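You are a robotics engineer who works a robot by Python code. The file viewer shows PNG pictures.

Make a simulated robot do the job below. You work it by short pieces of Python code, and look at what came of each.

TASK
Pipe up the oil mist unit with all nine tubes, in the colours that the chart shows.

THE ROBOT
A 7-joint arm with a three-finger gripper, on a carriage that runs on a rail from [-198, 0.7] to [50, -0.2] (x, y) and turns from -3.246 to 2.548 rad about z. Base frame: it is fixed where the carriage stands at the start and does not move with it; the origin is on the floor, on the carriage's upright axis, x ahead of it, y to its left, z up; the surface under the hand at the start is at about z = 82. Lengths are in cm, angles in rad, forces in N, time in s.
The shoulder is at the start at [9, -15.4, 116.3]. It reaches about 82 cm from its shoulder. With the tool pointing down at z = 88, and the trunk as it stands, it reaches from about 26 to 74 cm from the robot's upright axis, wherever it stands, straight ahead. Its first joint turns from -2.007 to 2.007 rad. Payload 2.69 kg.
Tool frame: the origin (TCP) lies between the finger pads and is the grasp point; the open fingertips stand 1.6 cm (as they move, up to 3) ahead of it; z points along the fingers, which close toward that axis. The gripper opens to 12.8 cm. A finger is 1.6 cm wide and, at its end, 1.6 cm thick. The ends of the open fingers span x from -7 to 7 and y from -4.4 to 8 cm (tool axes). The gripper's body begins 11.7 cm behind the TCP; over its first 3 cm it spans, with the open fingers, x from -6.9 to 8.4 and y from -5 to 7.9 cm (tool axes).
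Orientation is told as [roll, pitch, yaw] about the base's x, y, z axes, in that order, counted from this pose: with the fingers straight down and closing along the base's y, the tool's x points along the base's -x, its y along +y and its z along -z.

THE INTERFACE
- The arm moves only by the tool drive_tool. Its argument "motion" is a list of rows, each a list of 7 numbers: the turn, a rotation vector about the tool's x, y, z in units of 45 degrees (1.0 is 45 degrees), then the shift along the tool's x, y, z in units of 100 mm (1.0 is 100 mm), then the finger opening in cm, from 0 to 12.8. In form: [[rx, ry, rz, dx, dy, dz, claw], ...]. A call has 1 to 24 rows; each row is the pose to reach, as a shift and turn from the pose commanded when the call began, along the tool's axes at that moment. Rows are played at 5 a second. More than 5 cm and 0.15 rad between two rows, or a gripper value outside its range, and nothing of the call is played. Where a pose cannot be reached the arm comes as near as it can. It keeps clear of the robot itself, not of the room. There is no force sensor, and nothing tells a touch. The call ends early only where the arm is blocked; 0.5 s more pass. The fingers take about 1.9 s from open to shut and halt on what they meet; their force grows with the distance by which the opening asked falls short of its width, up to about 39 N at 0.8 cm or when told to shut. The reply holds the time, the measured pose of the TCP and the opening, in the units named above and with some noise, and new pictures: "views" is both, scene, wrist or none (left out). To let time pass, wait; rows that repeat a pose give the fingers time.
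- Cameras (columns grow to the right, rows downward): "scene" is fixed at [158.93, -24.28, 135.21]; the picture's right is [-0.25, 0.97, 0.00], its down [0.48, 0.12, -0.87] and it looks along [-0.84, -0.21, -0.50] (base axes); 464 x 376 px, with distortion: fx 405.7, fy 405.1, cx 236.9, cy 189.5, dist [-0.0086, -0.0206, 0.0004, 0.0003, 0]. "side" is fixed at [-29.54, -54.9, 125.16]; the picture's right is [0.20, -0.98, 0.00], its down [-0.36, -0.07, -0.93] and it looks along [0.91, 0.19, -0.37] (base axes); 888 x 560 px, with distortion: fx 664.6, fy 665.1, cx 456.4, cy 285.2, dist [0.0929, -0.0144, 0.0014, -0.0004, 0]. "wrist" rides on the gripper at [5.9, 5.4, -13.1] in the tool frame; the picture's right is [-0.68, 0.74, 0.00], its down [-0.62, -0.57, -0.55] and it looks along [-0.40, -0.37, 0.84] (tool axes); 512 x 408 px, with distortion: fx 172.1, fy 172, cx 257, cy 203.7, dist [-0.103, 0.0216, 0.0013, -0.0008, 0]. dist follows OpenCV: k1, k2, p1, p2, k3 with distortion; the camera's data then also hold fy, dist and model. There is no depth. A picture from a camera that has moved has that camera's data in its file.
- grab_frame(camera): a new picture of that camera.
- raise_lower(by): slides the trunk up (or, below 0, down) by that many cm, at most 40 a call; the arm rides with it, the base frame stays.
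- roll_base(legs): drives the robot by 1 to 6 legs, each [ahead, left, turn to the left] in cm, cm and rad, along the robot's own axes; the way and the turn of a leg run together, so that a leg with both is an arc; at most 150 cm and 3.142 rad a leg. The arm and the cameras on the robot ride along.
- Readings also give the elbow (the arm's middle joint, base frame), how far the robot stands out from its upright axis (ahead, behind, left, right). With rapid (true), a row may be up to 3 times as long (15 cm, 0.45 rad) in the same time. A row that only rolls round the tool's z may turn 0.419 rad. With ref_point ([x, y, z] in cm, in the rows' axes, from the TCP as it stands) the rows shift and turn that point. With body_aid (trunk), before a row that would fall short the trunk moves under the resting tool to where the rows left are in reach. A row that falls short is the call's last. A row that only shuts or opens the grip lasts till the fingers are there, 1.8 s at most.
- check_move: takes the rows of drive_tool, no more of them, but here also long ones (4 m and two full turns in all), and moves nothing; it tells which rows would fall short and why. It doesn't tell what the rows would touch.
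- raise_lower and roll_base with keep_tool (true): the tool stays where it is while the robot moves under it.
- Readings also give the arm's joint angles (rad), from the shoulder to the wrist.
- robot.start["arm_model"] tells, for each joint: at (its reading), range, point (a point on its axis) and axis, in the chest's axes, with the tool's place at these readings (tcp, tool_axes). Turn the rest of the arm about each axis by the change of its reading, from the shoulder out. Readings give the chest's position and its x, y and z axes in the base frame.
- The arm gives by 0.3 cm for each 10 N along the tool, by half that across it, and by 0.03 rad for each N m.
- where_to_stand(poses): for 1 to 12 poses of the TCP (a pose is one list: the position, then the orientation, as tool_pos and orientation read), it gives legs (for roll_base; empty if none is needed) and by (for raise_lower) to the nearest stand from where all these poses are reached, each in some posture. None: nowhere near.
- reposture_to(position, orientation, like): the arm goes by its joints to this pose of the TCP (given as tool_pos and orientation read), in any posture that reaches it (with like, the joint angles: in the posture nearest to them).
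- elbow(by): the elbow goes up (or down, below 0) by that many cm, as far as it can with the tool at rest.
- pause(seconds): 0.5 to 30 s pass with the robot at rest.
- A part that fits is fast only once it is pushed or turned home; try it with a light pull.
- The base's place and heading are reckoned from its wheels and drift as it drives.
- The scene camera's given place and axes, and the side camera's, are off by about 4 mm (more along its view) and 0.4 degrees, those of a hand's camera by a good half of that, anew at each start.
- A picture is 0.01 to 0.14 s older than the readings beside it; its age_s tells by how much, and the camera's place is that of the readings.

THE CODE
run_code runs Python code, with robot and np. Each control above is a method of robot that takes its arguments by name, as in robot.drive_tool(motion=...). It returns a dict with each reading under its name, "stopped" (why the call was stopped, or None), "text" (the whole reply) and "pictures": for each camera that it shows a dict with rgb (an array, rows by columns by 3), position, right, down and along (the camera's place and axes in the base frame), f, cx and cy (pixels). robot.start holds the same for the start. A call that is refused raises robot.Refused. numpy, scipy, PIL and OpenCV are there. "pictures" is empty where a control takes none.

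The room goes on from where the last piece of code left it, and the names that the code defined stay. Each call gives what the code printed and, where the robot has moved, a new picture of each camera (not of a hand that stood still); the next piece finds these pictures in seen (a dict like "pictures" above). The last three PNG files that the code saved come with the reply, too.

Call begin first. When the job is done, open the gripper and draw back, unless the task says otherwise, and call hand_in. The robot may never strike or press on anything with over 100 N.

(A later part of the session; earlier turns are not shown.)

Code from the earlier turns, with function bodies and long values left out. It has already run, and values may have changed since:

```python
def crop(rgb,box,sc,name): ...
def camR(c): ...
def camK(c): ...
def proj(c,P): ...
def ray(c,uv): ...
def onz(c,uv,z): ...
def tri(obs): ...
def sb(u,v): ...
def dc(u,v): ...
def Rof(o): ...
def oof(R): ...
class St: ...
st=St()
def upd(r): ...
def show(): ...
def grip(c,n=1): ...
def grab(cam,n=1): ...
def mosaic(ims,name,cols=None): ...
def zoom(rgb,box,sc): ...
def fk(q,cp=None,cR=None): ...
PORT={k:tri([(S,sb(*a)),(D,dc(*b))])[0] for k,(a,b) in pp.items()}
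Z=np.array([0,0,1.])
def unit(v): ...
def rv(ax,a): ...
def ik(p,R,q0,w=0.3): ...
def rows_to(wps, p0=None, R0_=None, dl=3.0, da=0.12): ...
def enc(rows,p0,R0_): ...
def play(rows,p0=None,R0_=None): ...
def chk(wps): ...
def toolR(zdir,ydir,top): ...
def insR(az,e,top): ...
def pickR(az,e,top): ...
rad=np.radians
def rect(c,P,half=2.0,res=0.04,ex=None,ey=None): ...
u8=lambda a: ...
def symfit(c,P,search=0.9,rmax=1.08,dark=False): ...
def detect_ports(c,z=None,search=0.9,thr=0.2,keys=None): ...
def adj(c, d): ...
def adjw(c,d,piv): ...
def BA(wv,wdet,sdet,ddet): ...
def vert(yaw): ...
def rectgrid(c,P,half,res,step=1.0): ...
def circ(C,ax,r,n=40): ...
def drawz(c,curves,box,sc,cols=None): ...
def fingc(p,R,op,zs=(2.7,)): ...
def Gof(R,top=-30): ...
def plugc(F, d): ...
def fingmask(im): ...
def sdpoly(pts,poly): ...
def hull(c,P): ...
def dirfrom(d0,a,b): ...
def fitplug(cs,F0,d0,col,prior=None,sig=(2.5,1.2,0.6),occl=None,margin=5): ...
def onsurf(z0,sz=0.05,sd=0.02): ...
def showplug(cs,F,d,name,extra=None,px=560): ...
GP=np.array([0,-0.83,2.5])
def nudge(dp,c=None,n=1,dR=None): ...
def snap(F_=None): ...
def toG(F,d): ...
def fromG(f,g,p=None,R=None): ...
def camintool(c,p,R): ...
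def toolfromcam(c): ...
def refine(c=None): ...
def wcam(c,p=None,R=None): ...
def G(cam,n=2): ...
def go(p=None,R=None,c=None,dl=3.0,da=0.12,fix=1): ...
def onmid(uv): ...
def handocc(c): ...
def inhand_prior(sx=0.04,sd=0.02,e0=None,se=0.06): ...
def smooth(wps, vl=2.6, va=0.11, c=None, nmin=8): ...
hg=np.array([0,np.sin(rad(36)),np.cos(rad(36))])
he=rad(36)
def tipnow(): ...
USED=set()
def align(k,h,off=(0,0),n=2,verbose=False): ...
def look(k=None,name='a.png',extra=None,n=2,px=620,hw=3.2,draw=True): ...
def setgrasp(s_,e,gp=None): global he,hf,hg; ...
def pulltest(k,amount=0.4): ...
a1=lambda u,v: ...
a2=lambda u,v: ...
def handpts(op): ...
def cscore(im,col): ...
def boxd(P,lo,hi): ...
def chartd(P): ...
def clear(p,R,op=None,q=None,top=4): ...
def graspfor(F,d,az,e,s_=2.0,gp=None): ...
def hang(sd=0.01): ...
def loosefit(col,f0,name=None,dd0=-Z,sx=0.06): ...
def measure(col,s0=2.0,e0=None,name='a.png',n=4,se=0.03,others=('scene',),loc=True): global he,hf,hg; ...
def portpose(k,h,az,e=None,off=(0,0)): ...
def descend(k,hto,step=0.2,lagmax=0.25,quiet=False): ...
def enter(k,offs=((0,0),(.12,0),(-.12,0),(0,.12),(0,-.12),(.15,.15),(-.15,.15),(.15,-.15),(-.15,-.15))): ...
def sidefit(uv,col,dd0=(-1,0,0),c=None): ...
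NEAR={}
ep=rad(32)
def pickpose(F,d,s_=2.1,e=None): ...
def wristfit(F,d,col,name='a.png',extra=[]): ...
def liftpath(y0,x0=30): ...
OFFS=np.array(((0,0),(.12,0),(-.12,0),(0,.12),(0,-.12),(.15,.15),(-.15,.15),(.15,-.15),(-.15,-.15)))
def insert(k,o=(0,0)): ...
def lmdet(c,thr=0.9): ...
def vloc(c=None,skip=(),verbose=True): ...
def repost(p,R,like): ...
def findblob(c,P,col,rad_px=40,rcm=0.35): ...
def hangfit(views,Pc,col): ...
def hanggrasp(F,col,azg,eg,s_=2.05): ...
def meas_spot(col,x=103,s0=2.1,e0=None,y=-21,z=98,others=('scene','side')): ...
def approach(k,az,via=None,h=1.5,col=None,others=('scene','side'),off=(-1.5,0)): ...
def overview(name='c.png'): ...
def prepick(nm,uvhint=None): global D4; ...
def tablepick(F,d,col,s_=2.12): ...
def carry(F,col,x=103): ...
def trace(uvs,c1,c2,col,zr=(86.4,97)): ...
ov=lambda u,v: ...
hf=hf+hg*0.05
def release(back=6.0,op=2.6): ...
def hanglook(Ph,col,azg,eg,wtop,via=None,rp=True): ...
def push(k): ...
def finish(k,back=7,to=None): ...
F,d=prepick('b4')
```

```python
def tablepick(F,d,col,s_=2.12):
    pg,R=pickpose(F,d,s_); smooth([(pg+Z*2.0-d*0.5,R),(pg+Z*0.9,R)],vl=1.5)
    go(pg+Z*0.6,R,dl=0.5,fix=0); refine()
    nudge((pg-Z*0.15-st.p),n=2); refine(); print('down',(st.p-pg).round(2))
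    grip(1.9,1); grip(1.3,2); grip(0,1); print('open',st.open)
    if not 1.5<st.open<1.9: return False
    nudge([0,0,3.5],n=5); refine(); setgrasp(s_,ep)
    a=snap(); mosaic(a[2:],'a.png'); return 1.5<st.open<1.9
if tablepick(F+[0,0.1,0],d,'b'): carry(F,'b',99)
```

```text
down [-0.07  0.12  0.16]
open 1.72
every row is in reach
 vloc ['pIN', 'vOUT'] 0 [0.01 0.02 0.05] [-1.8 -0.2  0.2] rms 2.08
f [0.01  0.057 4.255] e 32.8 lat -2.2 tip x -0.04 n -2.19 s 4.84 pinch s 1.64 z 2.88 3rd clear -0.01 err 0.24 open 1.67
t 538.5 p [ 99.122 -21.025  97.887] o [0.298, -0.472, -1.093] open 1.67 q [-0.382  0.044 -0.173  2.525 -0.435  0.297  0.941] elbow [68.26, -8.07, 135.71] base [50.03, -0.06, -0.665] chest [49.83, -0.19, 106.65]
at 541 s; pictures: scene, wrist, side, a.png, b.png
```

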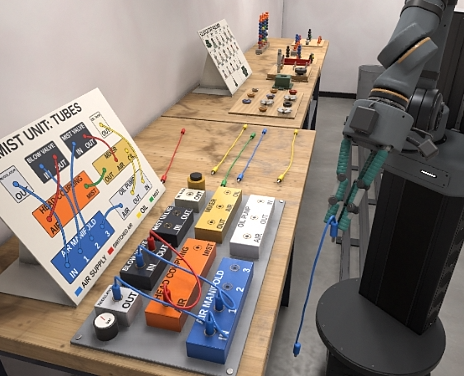

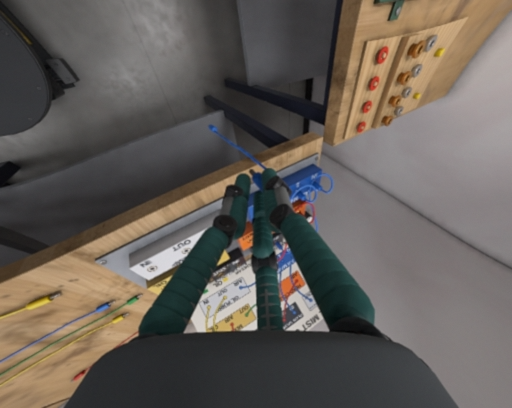

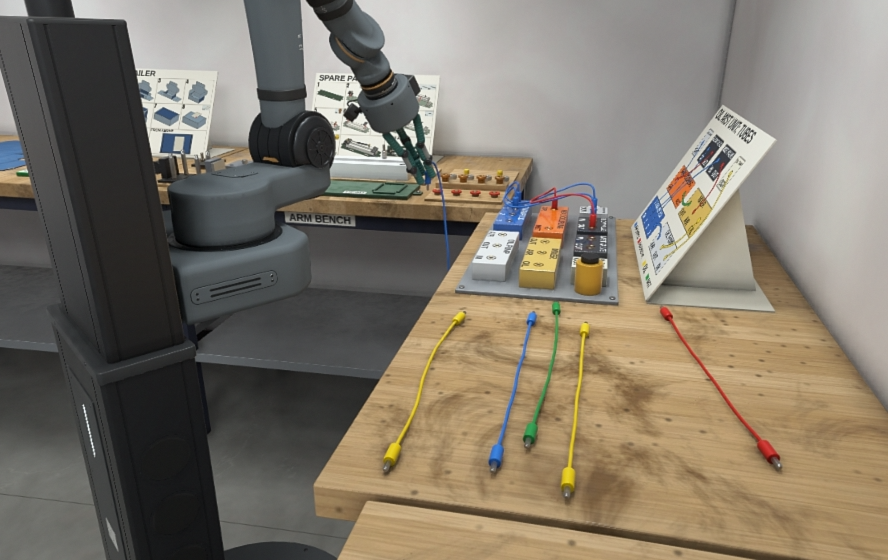

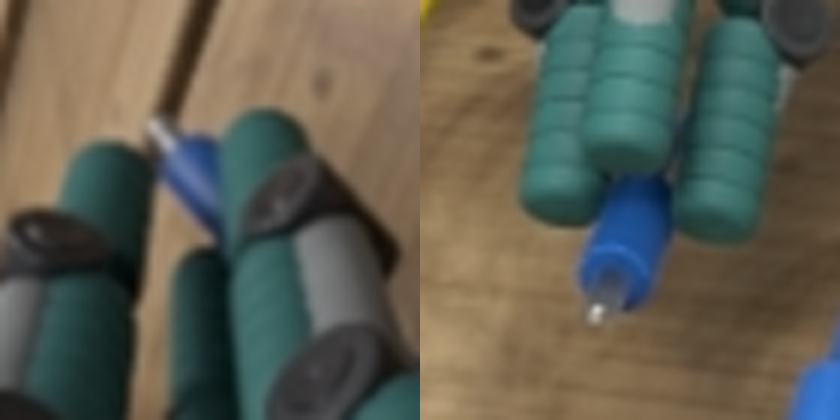

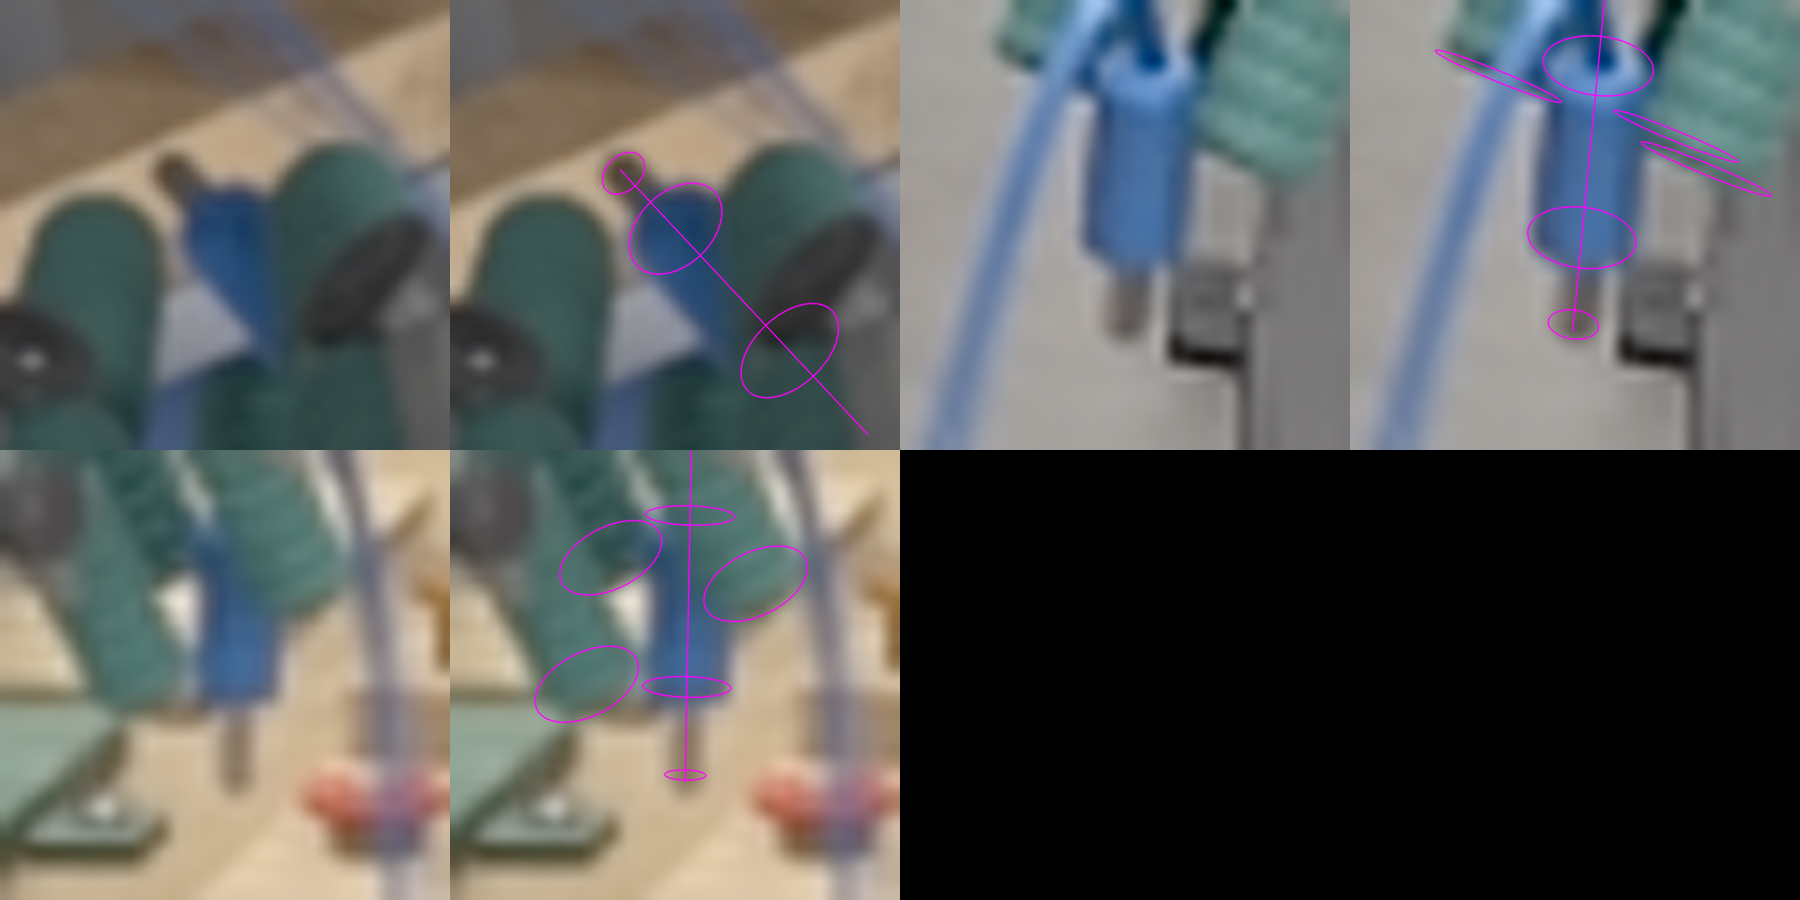

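```python
hf=hf+hg*0.1
def liftpath(y0,x0=30):
    y1=max(min(y0,-35),-62)
    return [([x0+6,y0*.5+y1*.5,98],pickR(np.pi,rad(45),-30)),([x0+15,y1,108],pickR(np.pi,rad(85),-30)),([x0+25,max(y1,-55),116],insR(0,rad(12),-30)),([66,max(y1,-50),120],insR(-0.2,rad(28),-30))]
approach('m2',0.1,via=[([101,-24,97],insR(0.1,he,-30))])
```

```text
every row is in reach [(0.6, 'blocks', 'fing'), (4.2, 'm1', 'fing'), (4.8, 'bench', 'fing'), (8.8, 'hAIR', 'fing')]
t 548.4 p [107.001 -38.687  92.898] o [0.289, -0.514, -0.493] open 1.73 q [ 0.794 -0.946  0.642  1.578  0.504  0.585 -0.759] elbow [73.67, -29.54, 127.64] base [50.03, -0.06, -0.665] chest [49.83, -0.19, 106.65]
aligned [ 0.09 -0.05  0.51]
at 553 s; pictures: scene, wrist, side, a.png
```

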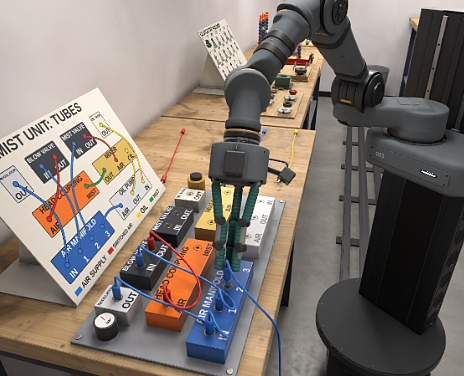

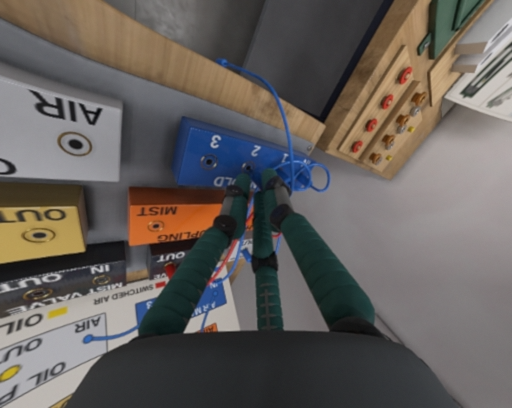

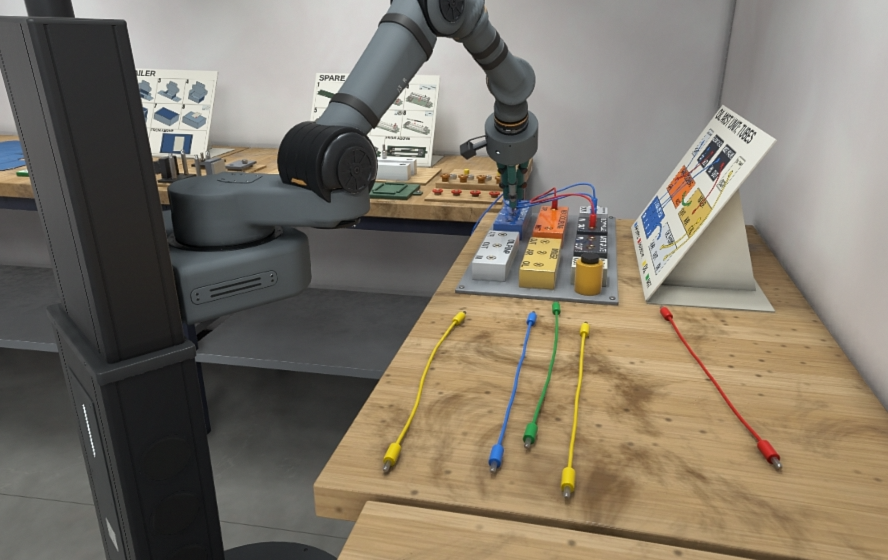

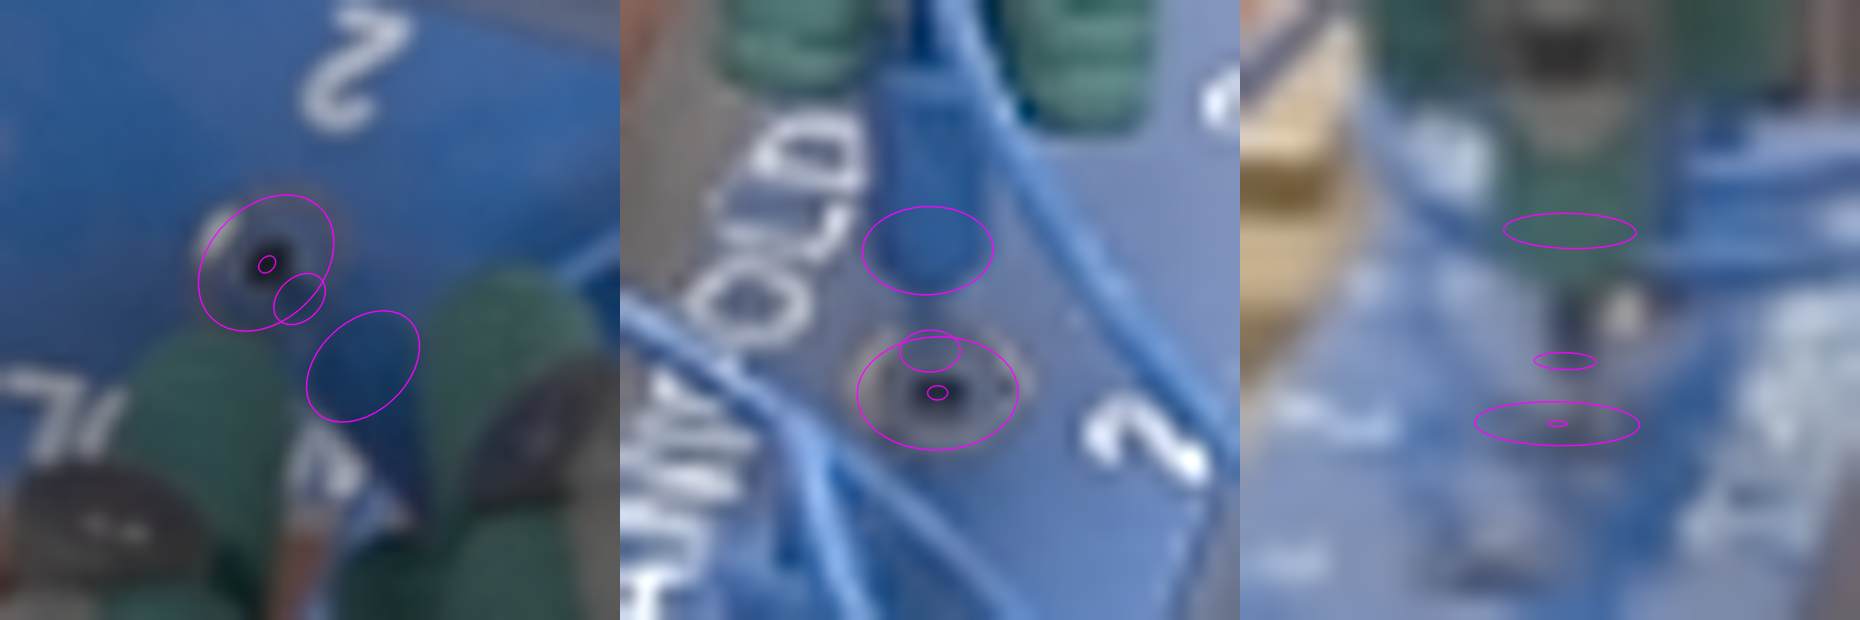

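```python
ok=insert('m2',(0.03,0.03))
if ok and st.depth<-1.28: sc,wtop4=finish('m2',to=[100,-36,104])
```

```text
aligned [0.05 0.04 0.32]
tip/lag 0.13/-0.02 -0.06/-0.03 -0.25/-0.04 -0.33/0.05 -0.41/0.14 -0.60/0.13 -0.61/0.14 xy [0.02 0.03] open 1.73
tip/lag -0.73/0.22 -0.79/0.36 -0.89/0.46 -0.97/0.58 -1.22/0.53 -1.37/0.58 -1.37/0.78 -1.36/0.99 xy [0.06 0.03] open 1.73
pull: pushed -1.36 eased -1.38 pulled -1.40 (cmd -0.96)
at 572 s; pictures: scene, wrist, side, a.png, b.png, c.png
```

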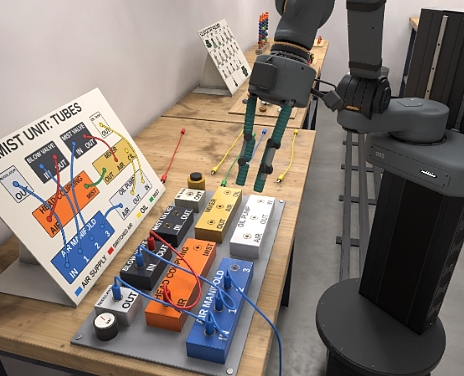

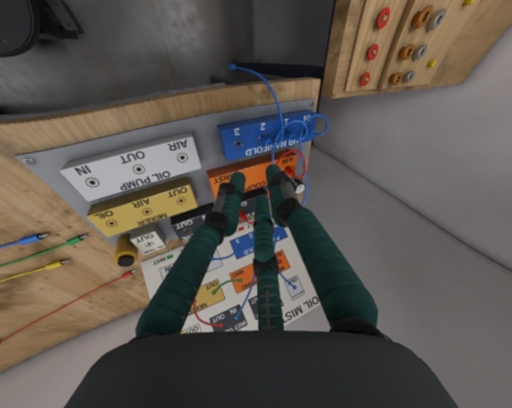

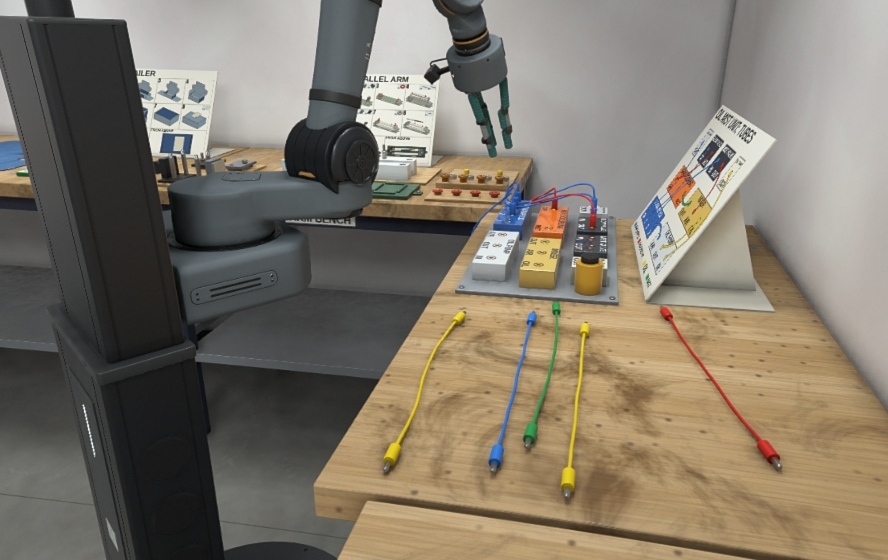

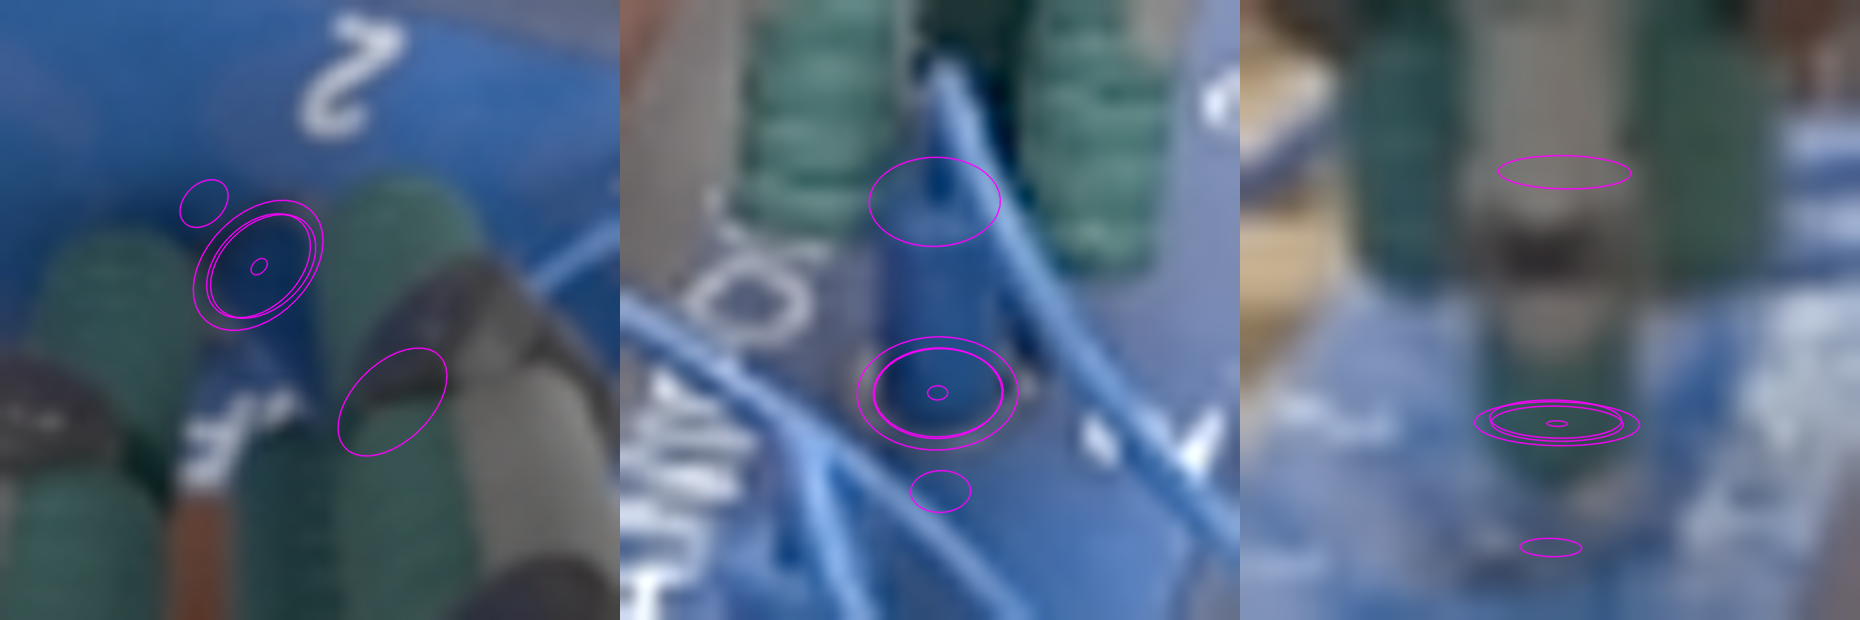

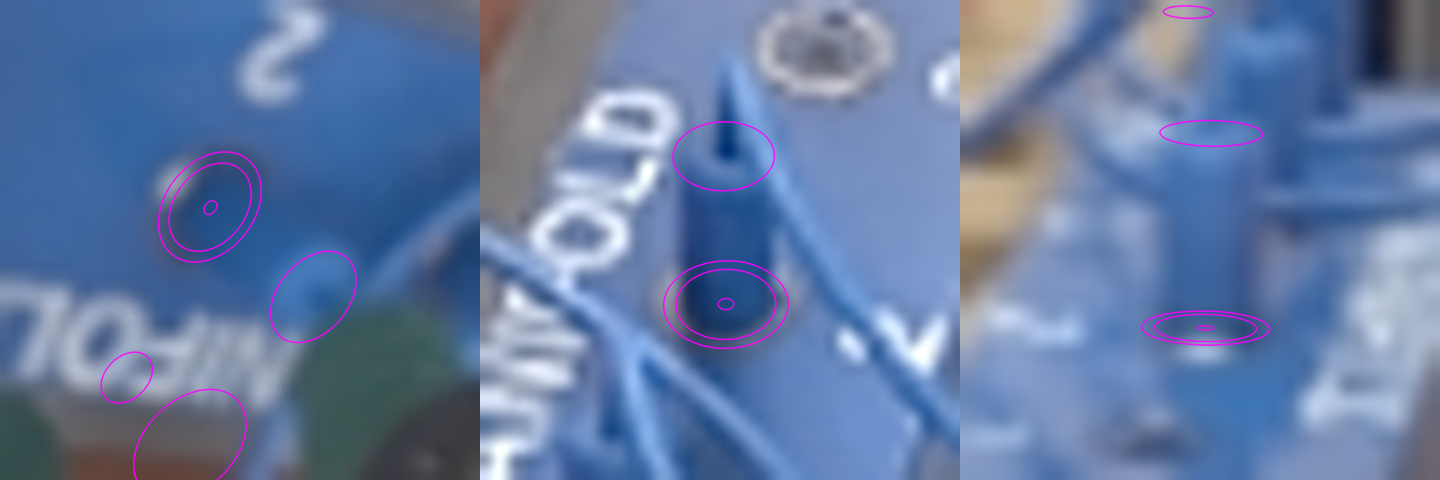

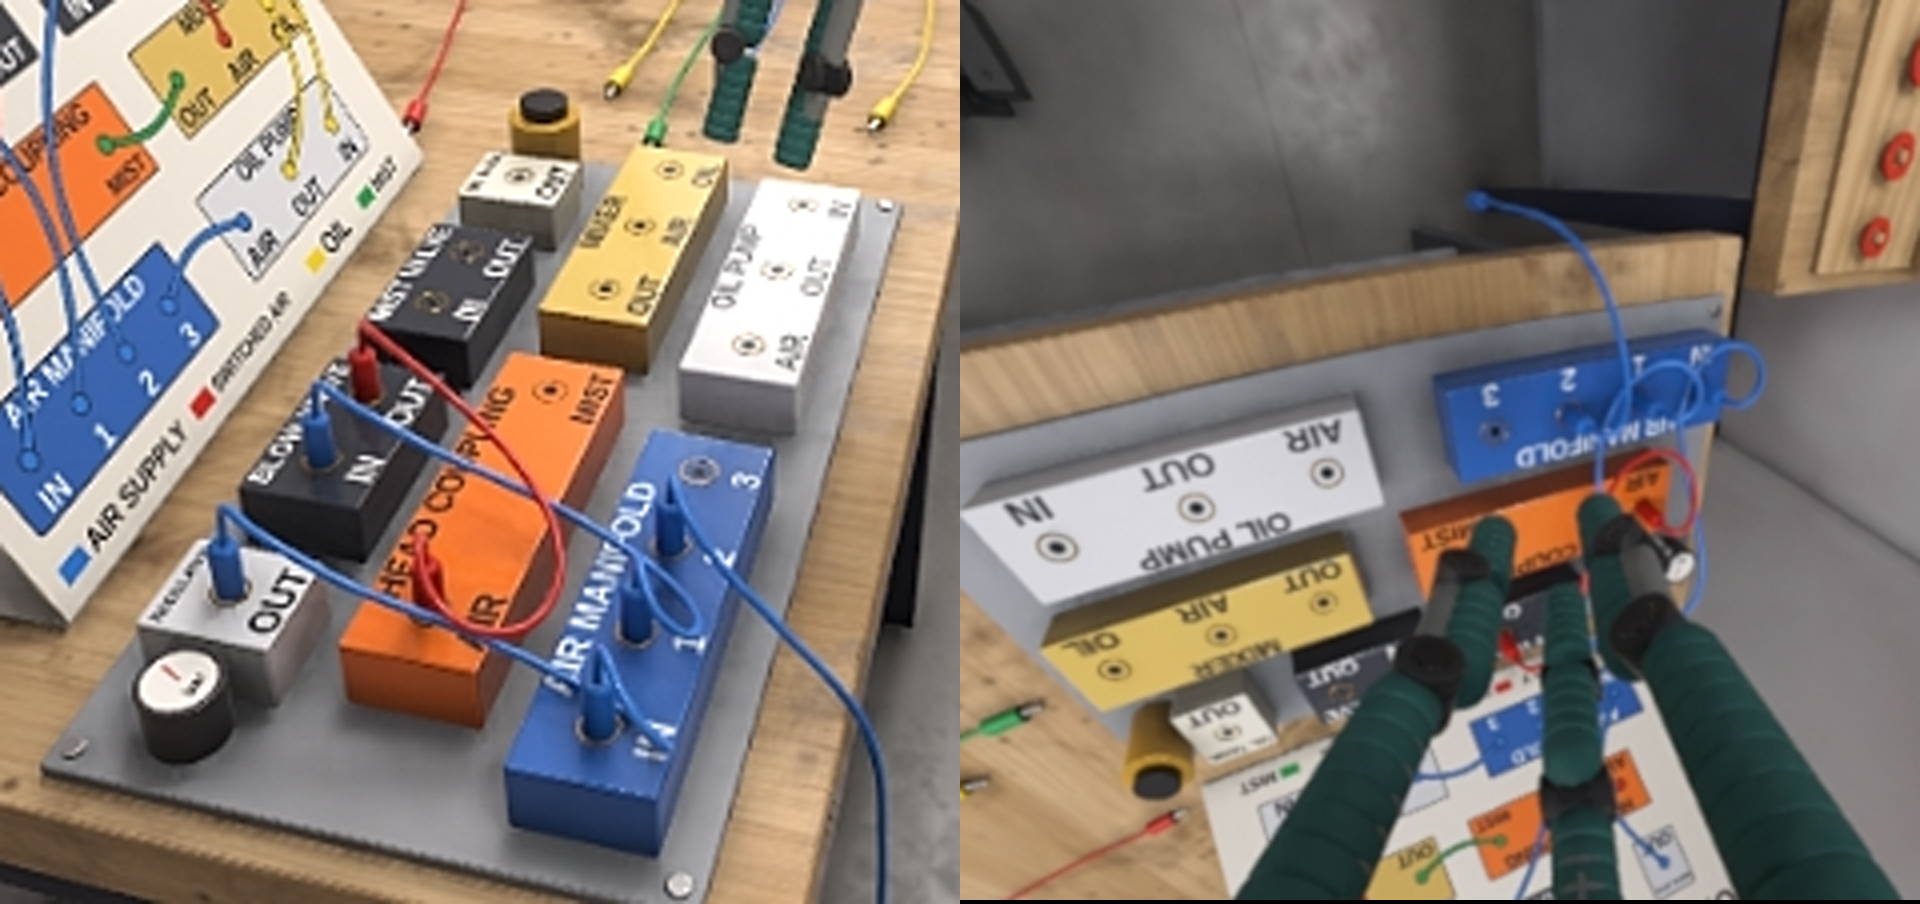

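```python
F,d=prepick('b5')
if tablepick(F,d,'b'): carry(F,'b',96)
```

```text
side [ 27.273 -47.103  82.749] [-1.    -0.002  0.008] 0.08
every row is in reach [(-0.1, 'bench', 'fing'), (4.0, 'frame', 'fing'), (6.5, 'bench0', 'fing'), (7.9, 'leg0', 'fing')]
t 581.8 p [ 36.875 -46.827  87.968] o [-0.682, 0.828, -0.838] open 2.46 q [ 1.274 -0.768  0.775  2.161 -1.429  1.307 -0.052] elbow [57.7, -39.3, 125.08] base [50.03, -0.06, -0.665] chest [49.88, -0.26, 106.71]
wrist [ 27.43  -47.165  82.719] [-1.    -0.003 -0.001] 0.08
down [-0.05 -0.04  0.1 ]
open 1.68
every row is in reach
 vloc ['pIN', 'xOUT', 'vOUT'] 0 [-0.02  0.01  0.02] [-0.6  0.1  0.2] rms 2.43
f [0.052 0.202 4.388] e 34.5 lat 0.6 tip x 0.07 n -2.10 s 5.03 pinch s 1.82 z 2.89 3rd clear 0.11 err 0.24 open 1.68
t 606.9 p [ 96.174 -21.066  98.099] o [0.305, -0.477, -1.093] open 1.68 q [ 0.155 -0.895 -0.162  2.508 -0.894  0.489  1.621] elbow [63.73, -15.5, 135.44] base [50.03, -0.06, -0.665] chest [49.89, -0.26, 106.72]
at 609 s; pictures: scene, wrist, side, a.png, b.png
```

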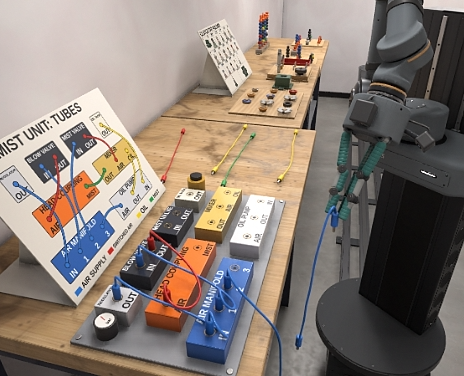

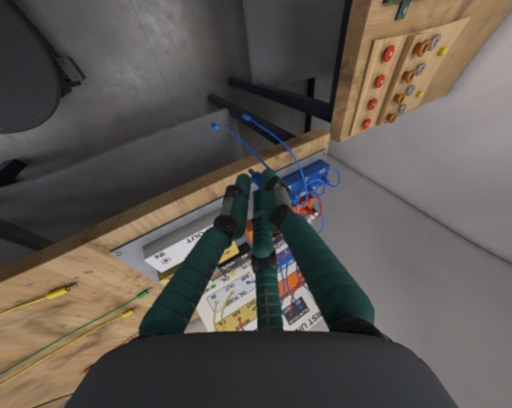

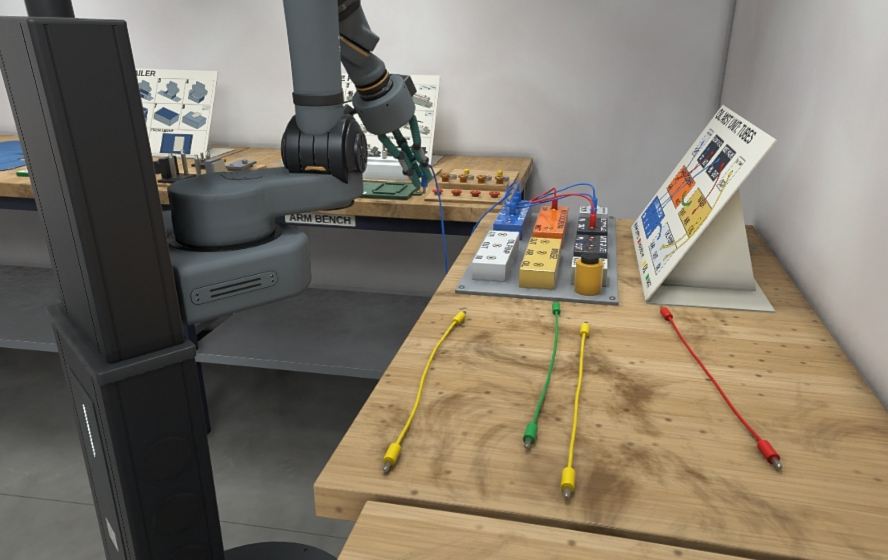

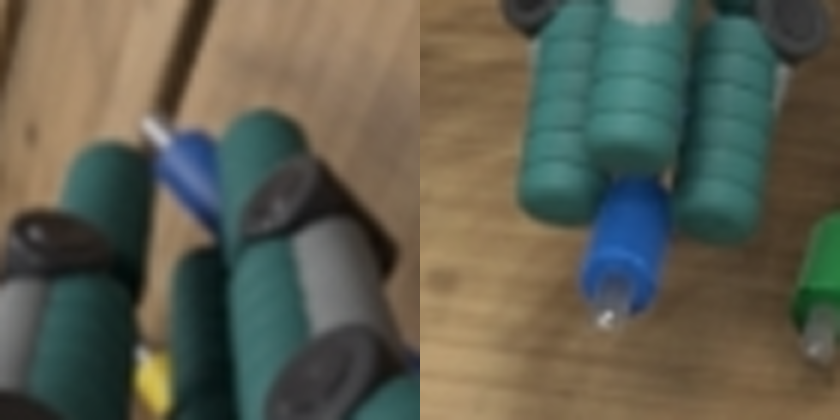

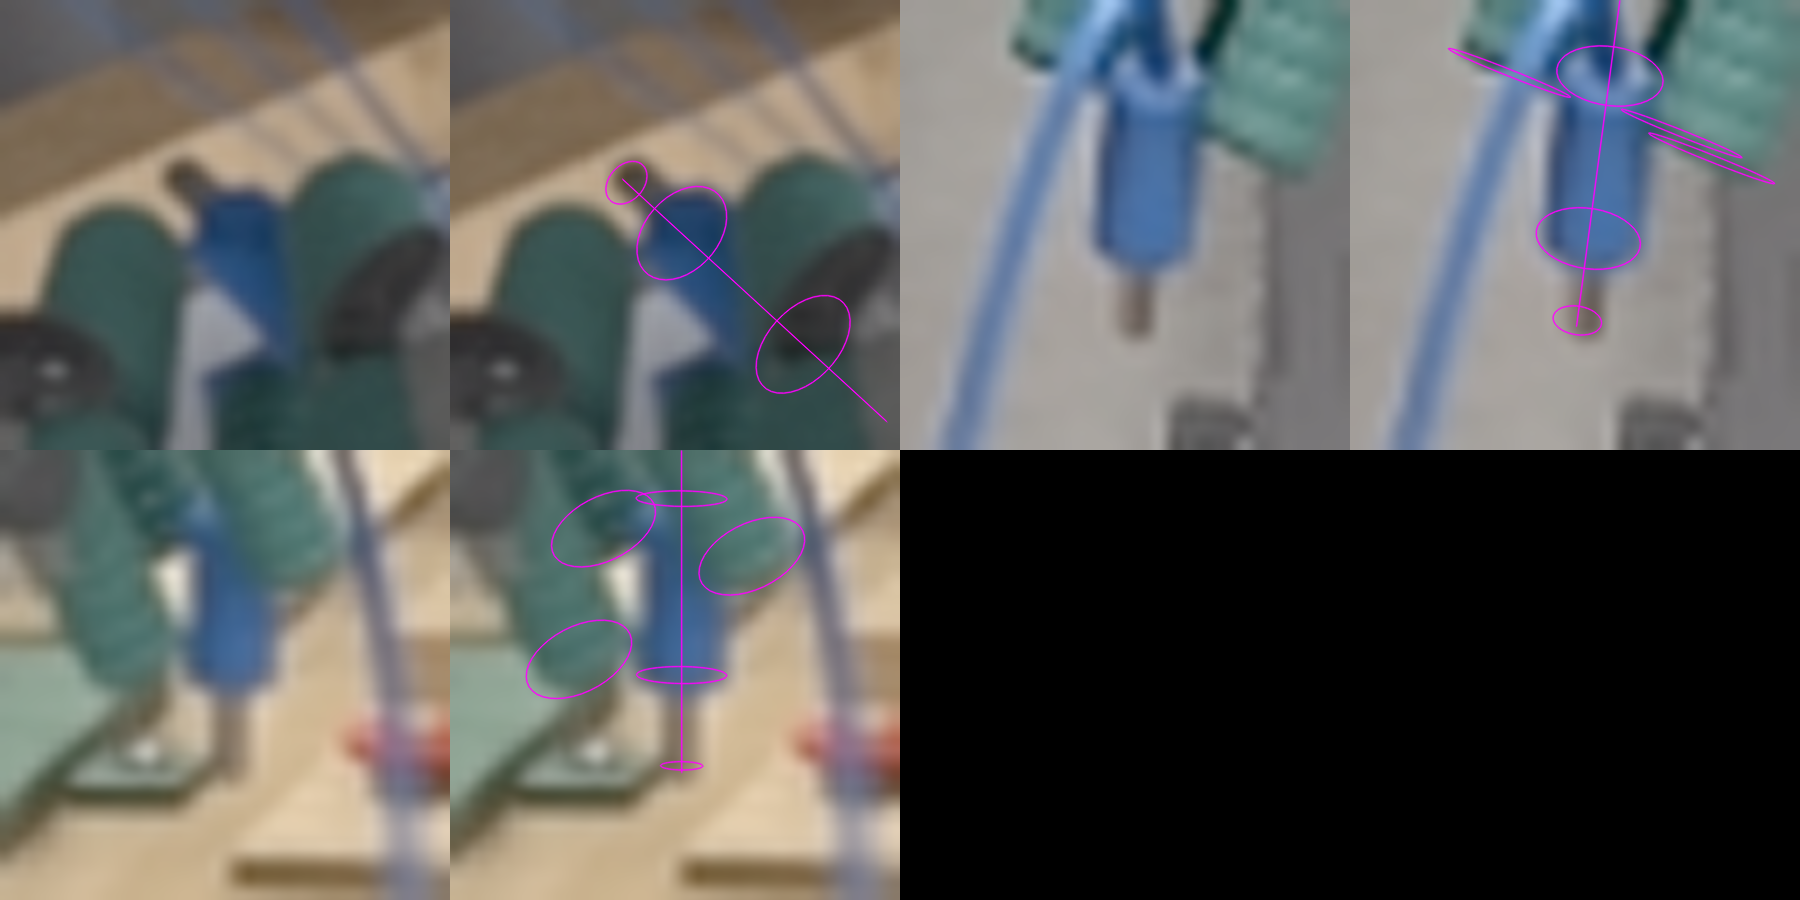

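```python
hf=hf*[0.2,1,1]+hg*0.03; hg=unit(hg*[0,1,1])
approach('m3',0.1,via=[([96,-24,97],insR(0.1,he,-30))])
ok=insert('m3',(0.03,0.03))
if ok and st.depth<-1.28: sc,wtop=finish('m3',to=[96,-36,104])
```

```text
every row is in reach [(0.7, 'blocks', 'fing'), (4.3, 'm2', 'fing'), (4.9, 'bench', 'fing'), (9.0, 'frame', 'fing')]
t 616.8 p [101.937 -38.741  93.023] o [0.33, -0.52, -0.519] open 1.68 q [ 1.086 -1.208  0.634  1.616  0.618  0.588 -0.876] elbow [68.74, -29.6, 127.84] base [50.03, -0.06, -0.665] chest [49.89, -0.26, 106.75]
aligned [-0.05 -0.1   0.55]
aligned [0.06 0.09 0.29]
tip/lag 0.10/-0.02 -0.02/0.04 -0.15/0.08 -0.29/0.12 -0.39/0.19 -0.61/0.14 xy [-0.01 -0.04] open 1.68
tip/lag -0.65/0.30 -0.78/0.37 -0.88/0.47 -0.88/0.67 -1.20/0.55 -1.37/0.58 -1.37/0.78 -1.38/0.97 xy [ 0.09 -0.04] open 1.68
pull: pushed -1.38 eased -1.42 pulled -1.38 (cmd -0.98)
at 641 s; pictures: scene, wrist, side, a.png, b.png, c.png
```

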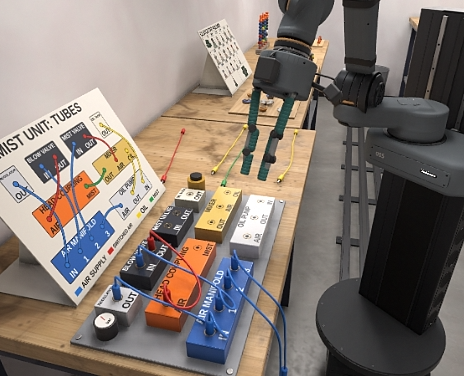

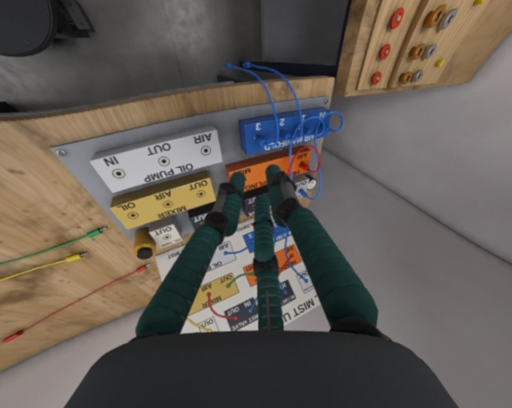

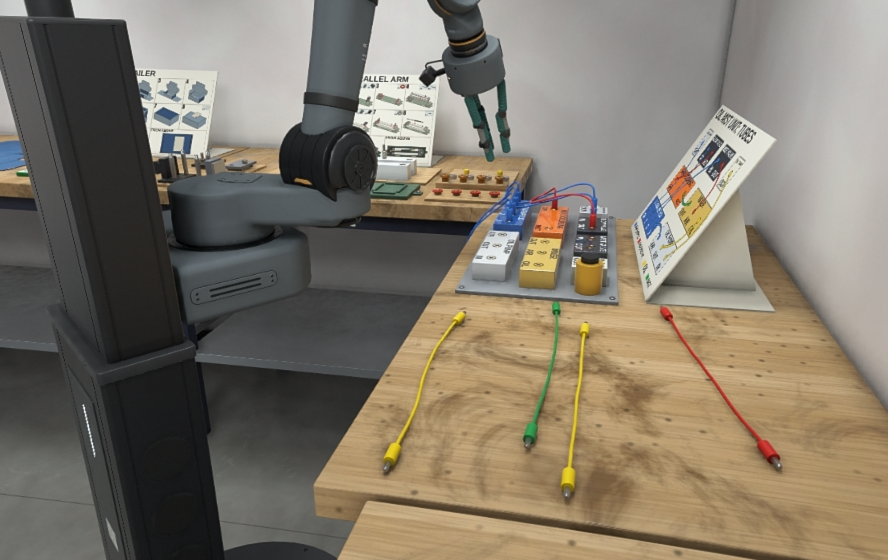

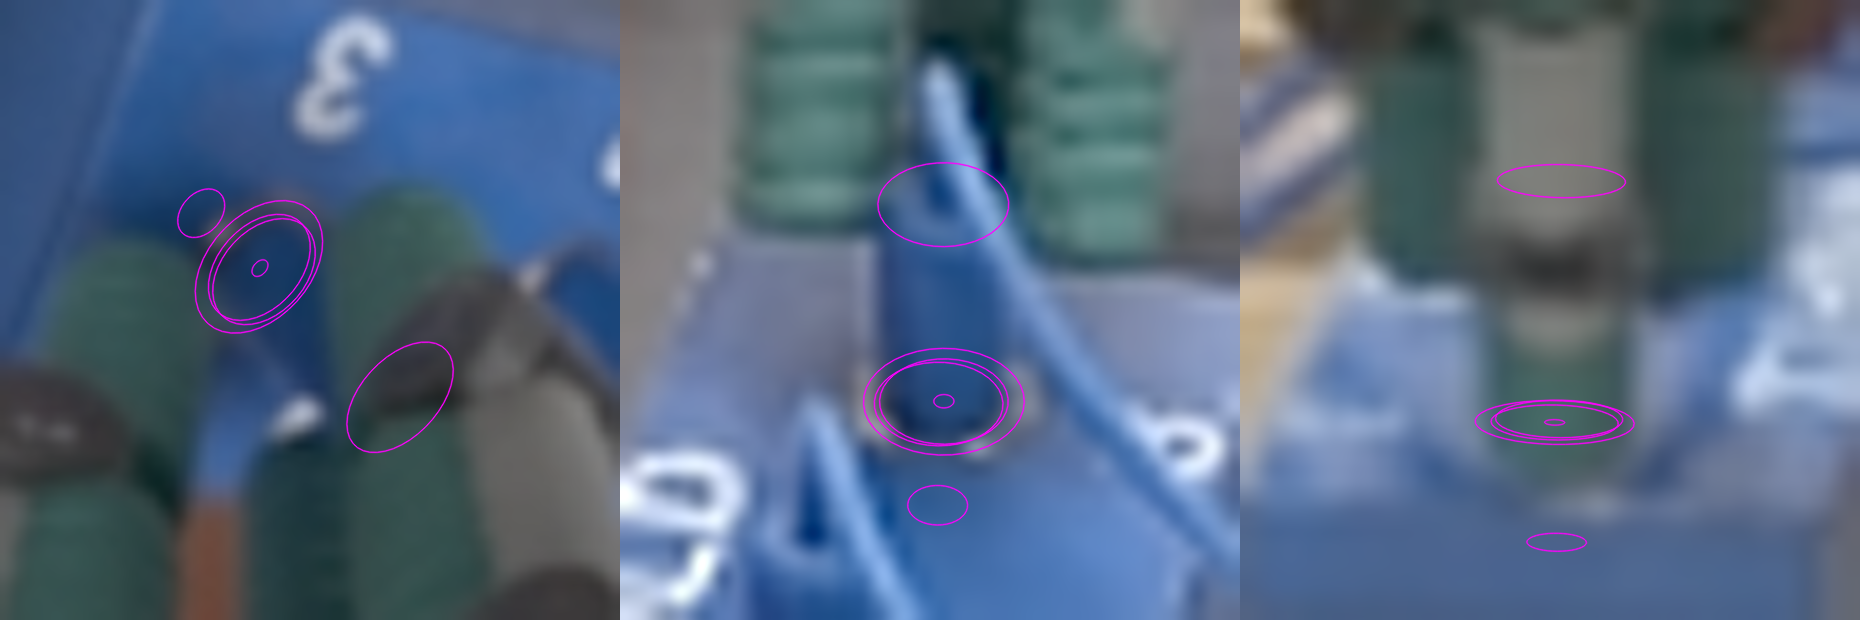

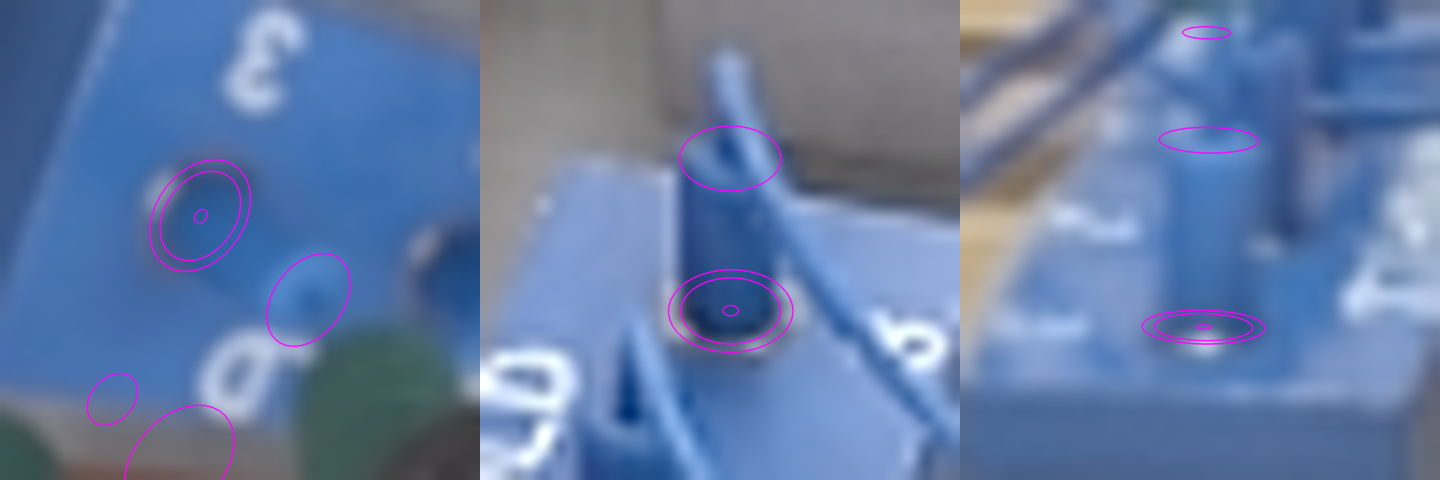

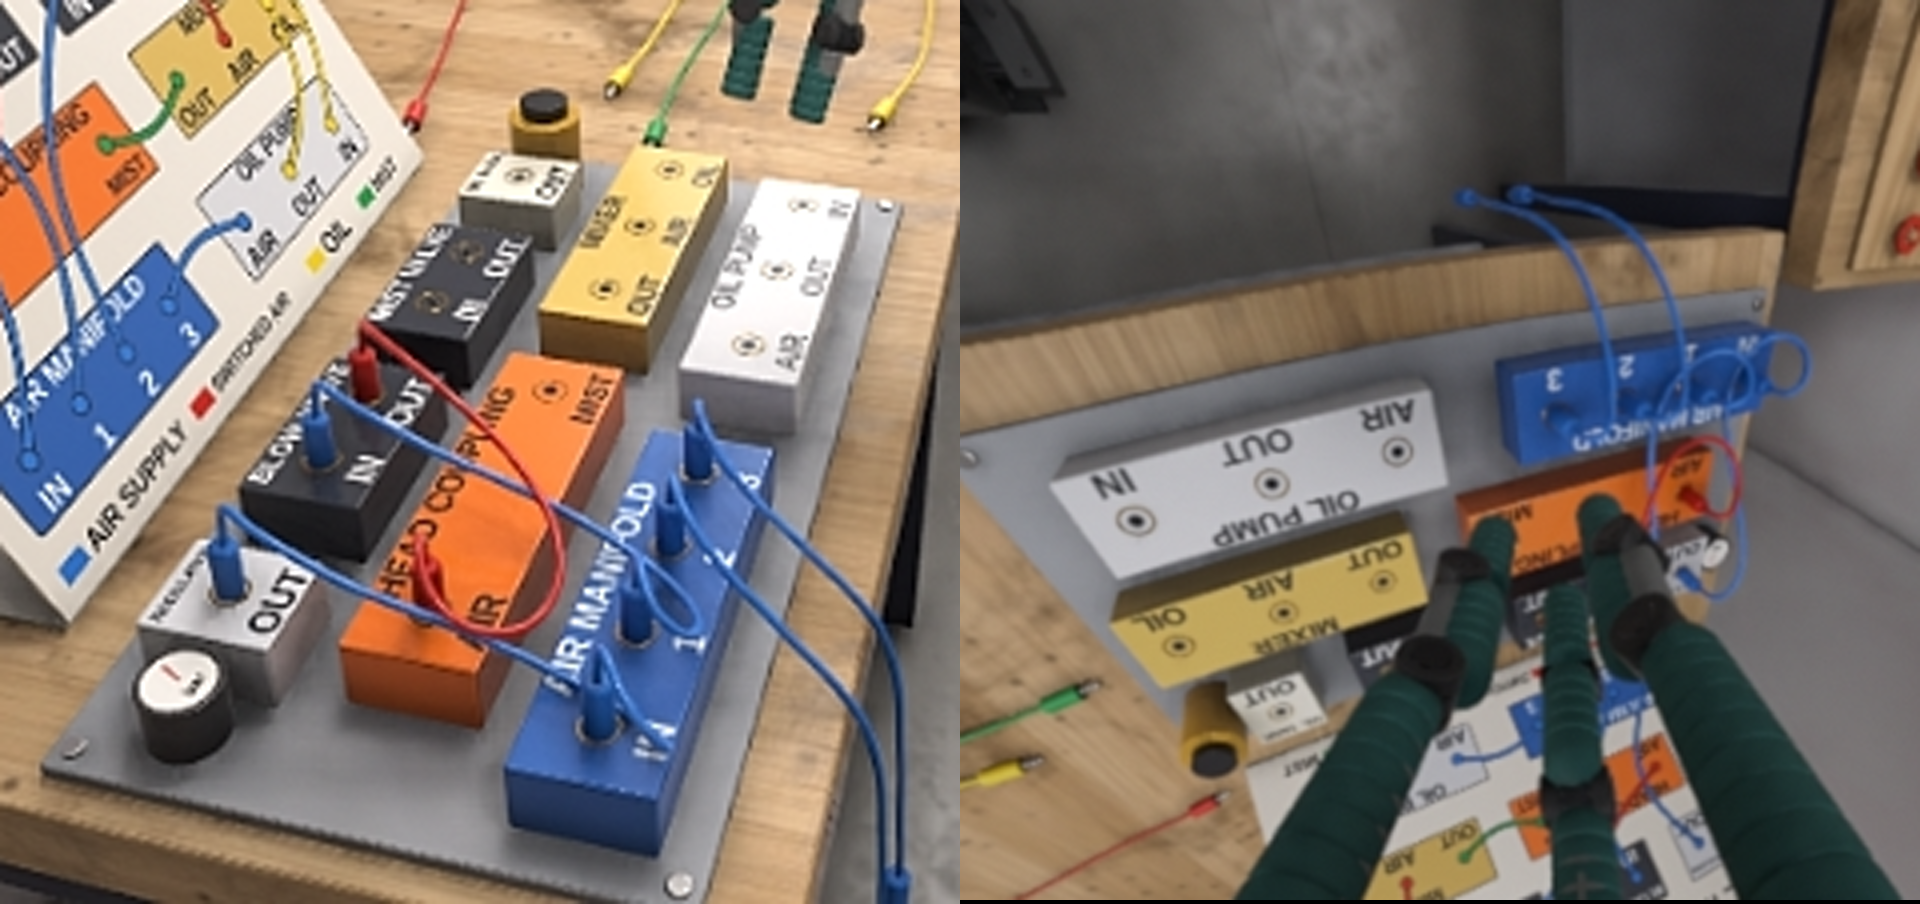

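```python
print(PORT); print(NEAR); print(OFFS, he, ep, GP)
from PIL import Image
w=G('wrist',3); s=G('scene',3); d_=G('side',3)
Image.fromarray(np.clip(w['rgb'],0,255).astype(np.uint8)).resize((1536,1224),Image.BICUBIC).save('a.png')
Image.fromarray(np.clip(s['rgb'],0,255).astype(np.uint8)).resize((1392,1128),Image.BICUBIC).save('b.png')
Image.fromarray(np.clip(d_['rgb'],0,255).astype(np.uint8)).resize((1776,1120),Image.BICUBIC).save('c.png')
```

```text
{'pIN': array([ 80.374, -38.489,  86.271]), 'pOUT': array([ 87.361, -38.514,  86.271]), 'pAIR': array([ 94.371, -38.552,  86.271]), 'xOIL': array([ 78.345, -46.961,  86.271]), 'xAIR': array([ 84.834, -46.99 ,  86.271]), 'xOUT': array([ 91.332, -47.017,  86.271]), 'hMIST': array([100.331, -47.05 ,  86.271]), 'hAIR': array([115.31 , -47.11 ,  86.271]), 'm3': array([104.358, -38.589,  86.271]), 'm2': array([109.361, -38.612,  86.271]), 'm1': array([114.35 , -38.628,  86.271]), 'mIN': array([119.342, -38.636,  86.271]), 'vOUT': array([ 89.776, -55.521,  86.271]), 'vIN': array([ 94.788, -55.542,  86.271]), 'bOUT': array([102.794, -55.559,  86.271]), 'bIN': array([107.79 , -55.57 ,  86.271]), 'rOUT': array([116.261, -55.578,  86.271]), 'tOUT': array([ 81.296, -55.454,  86.271])}
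{'b1': (array([ 26.841, -32.095,  82.758]), array([-1.   ,  0.   ,  0.014]), 0.09537909788484158), 'y2': (array([ 25.706, -36.486,  82.758]), array([-0.999, -0.031,  0.014]), 0.09314240866575314), 'r3': (array([ 27.21 , -40.489,  82.753]), array([-1.   , -0.013,  0.01 ]), 0.07321382805070982), 'b4': (array([ 27.228, -44.038,  82.781]), array([-0.999, -0.015,  0.032]), 0.0971179848600579), 'b5': (array([ 27.249, -47.101,  82.756]), array([-1.   , -0.004,  0.012]), 0.0907667629111138), 'g6': (array([ 32.053, -50.122,  82.748]), array([-0.999,  0.048,  0.006]), 0.09066191624896519), 'y7': (array([ 24.849, -54.546,  82.768]), array([-1.   ,  0.01 ,  0.021]), 0.07561993524799385), 'r9': (array([ 33.95 , -74.654,  82.784]), array([-0.984, -0.173,  0.034]), 0.08538624420409885)}
[[ 0.    0.  ]
 [ 0.12  0.  ]
 [-0.12  0.  ]
 [ 0.    0.12]
 [ 0.   -0.12]
 [ 0.15  0.15]
 [-0.15  0.15]
 [ 0.15 -0.15]
 [-0.15 -0.15]] 0.6024357680317062 0.5585053606381855 [ 0.   -0.83  2.5 ]
at 641 s; pictures: a.png, b.png, c.png
```

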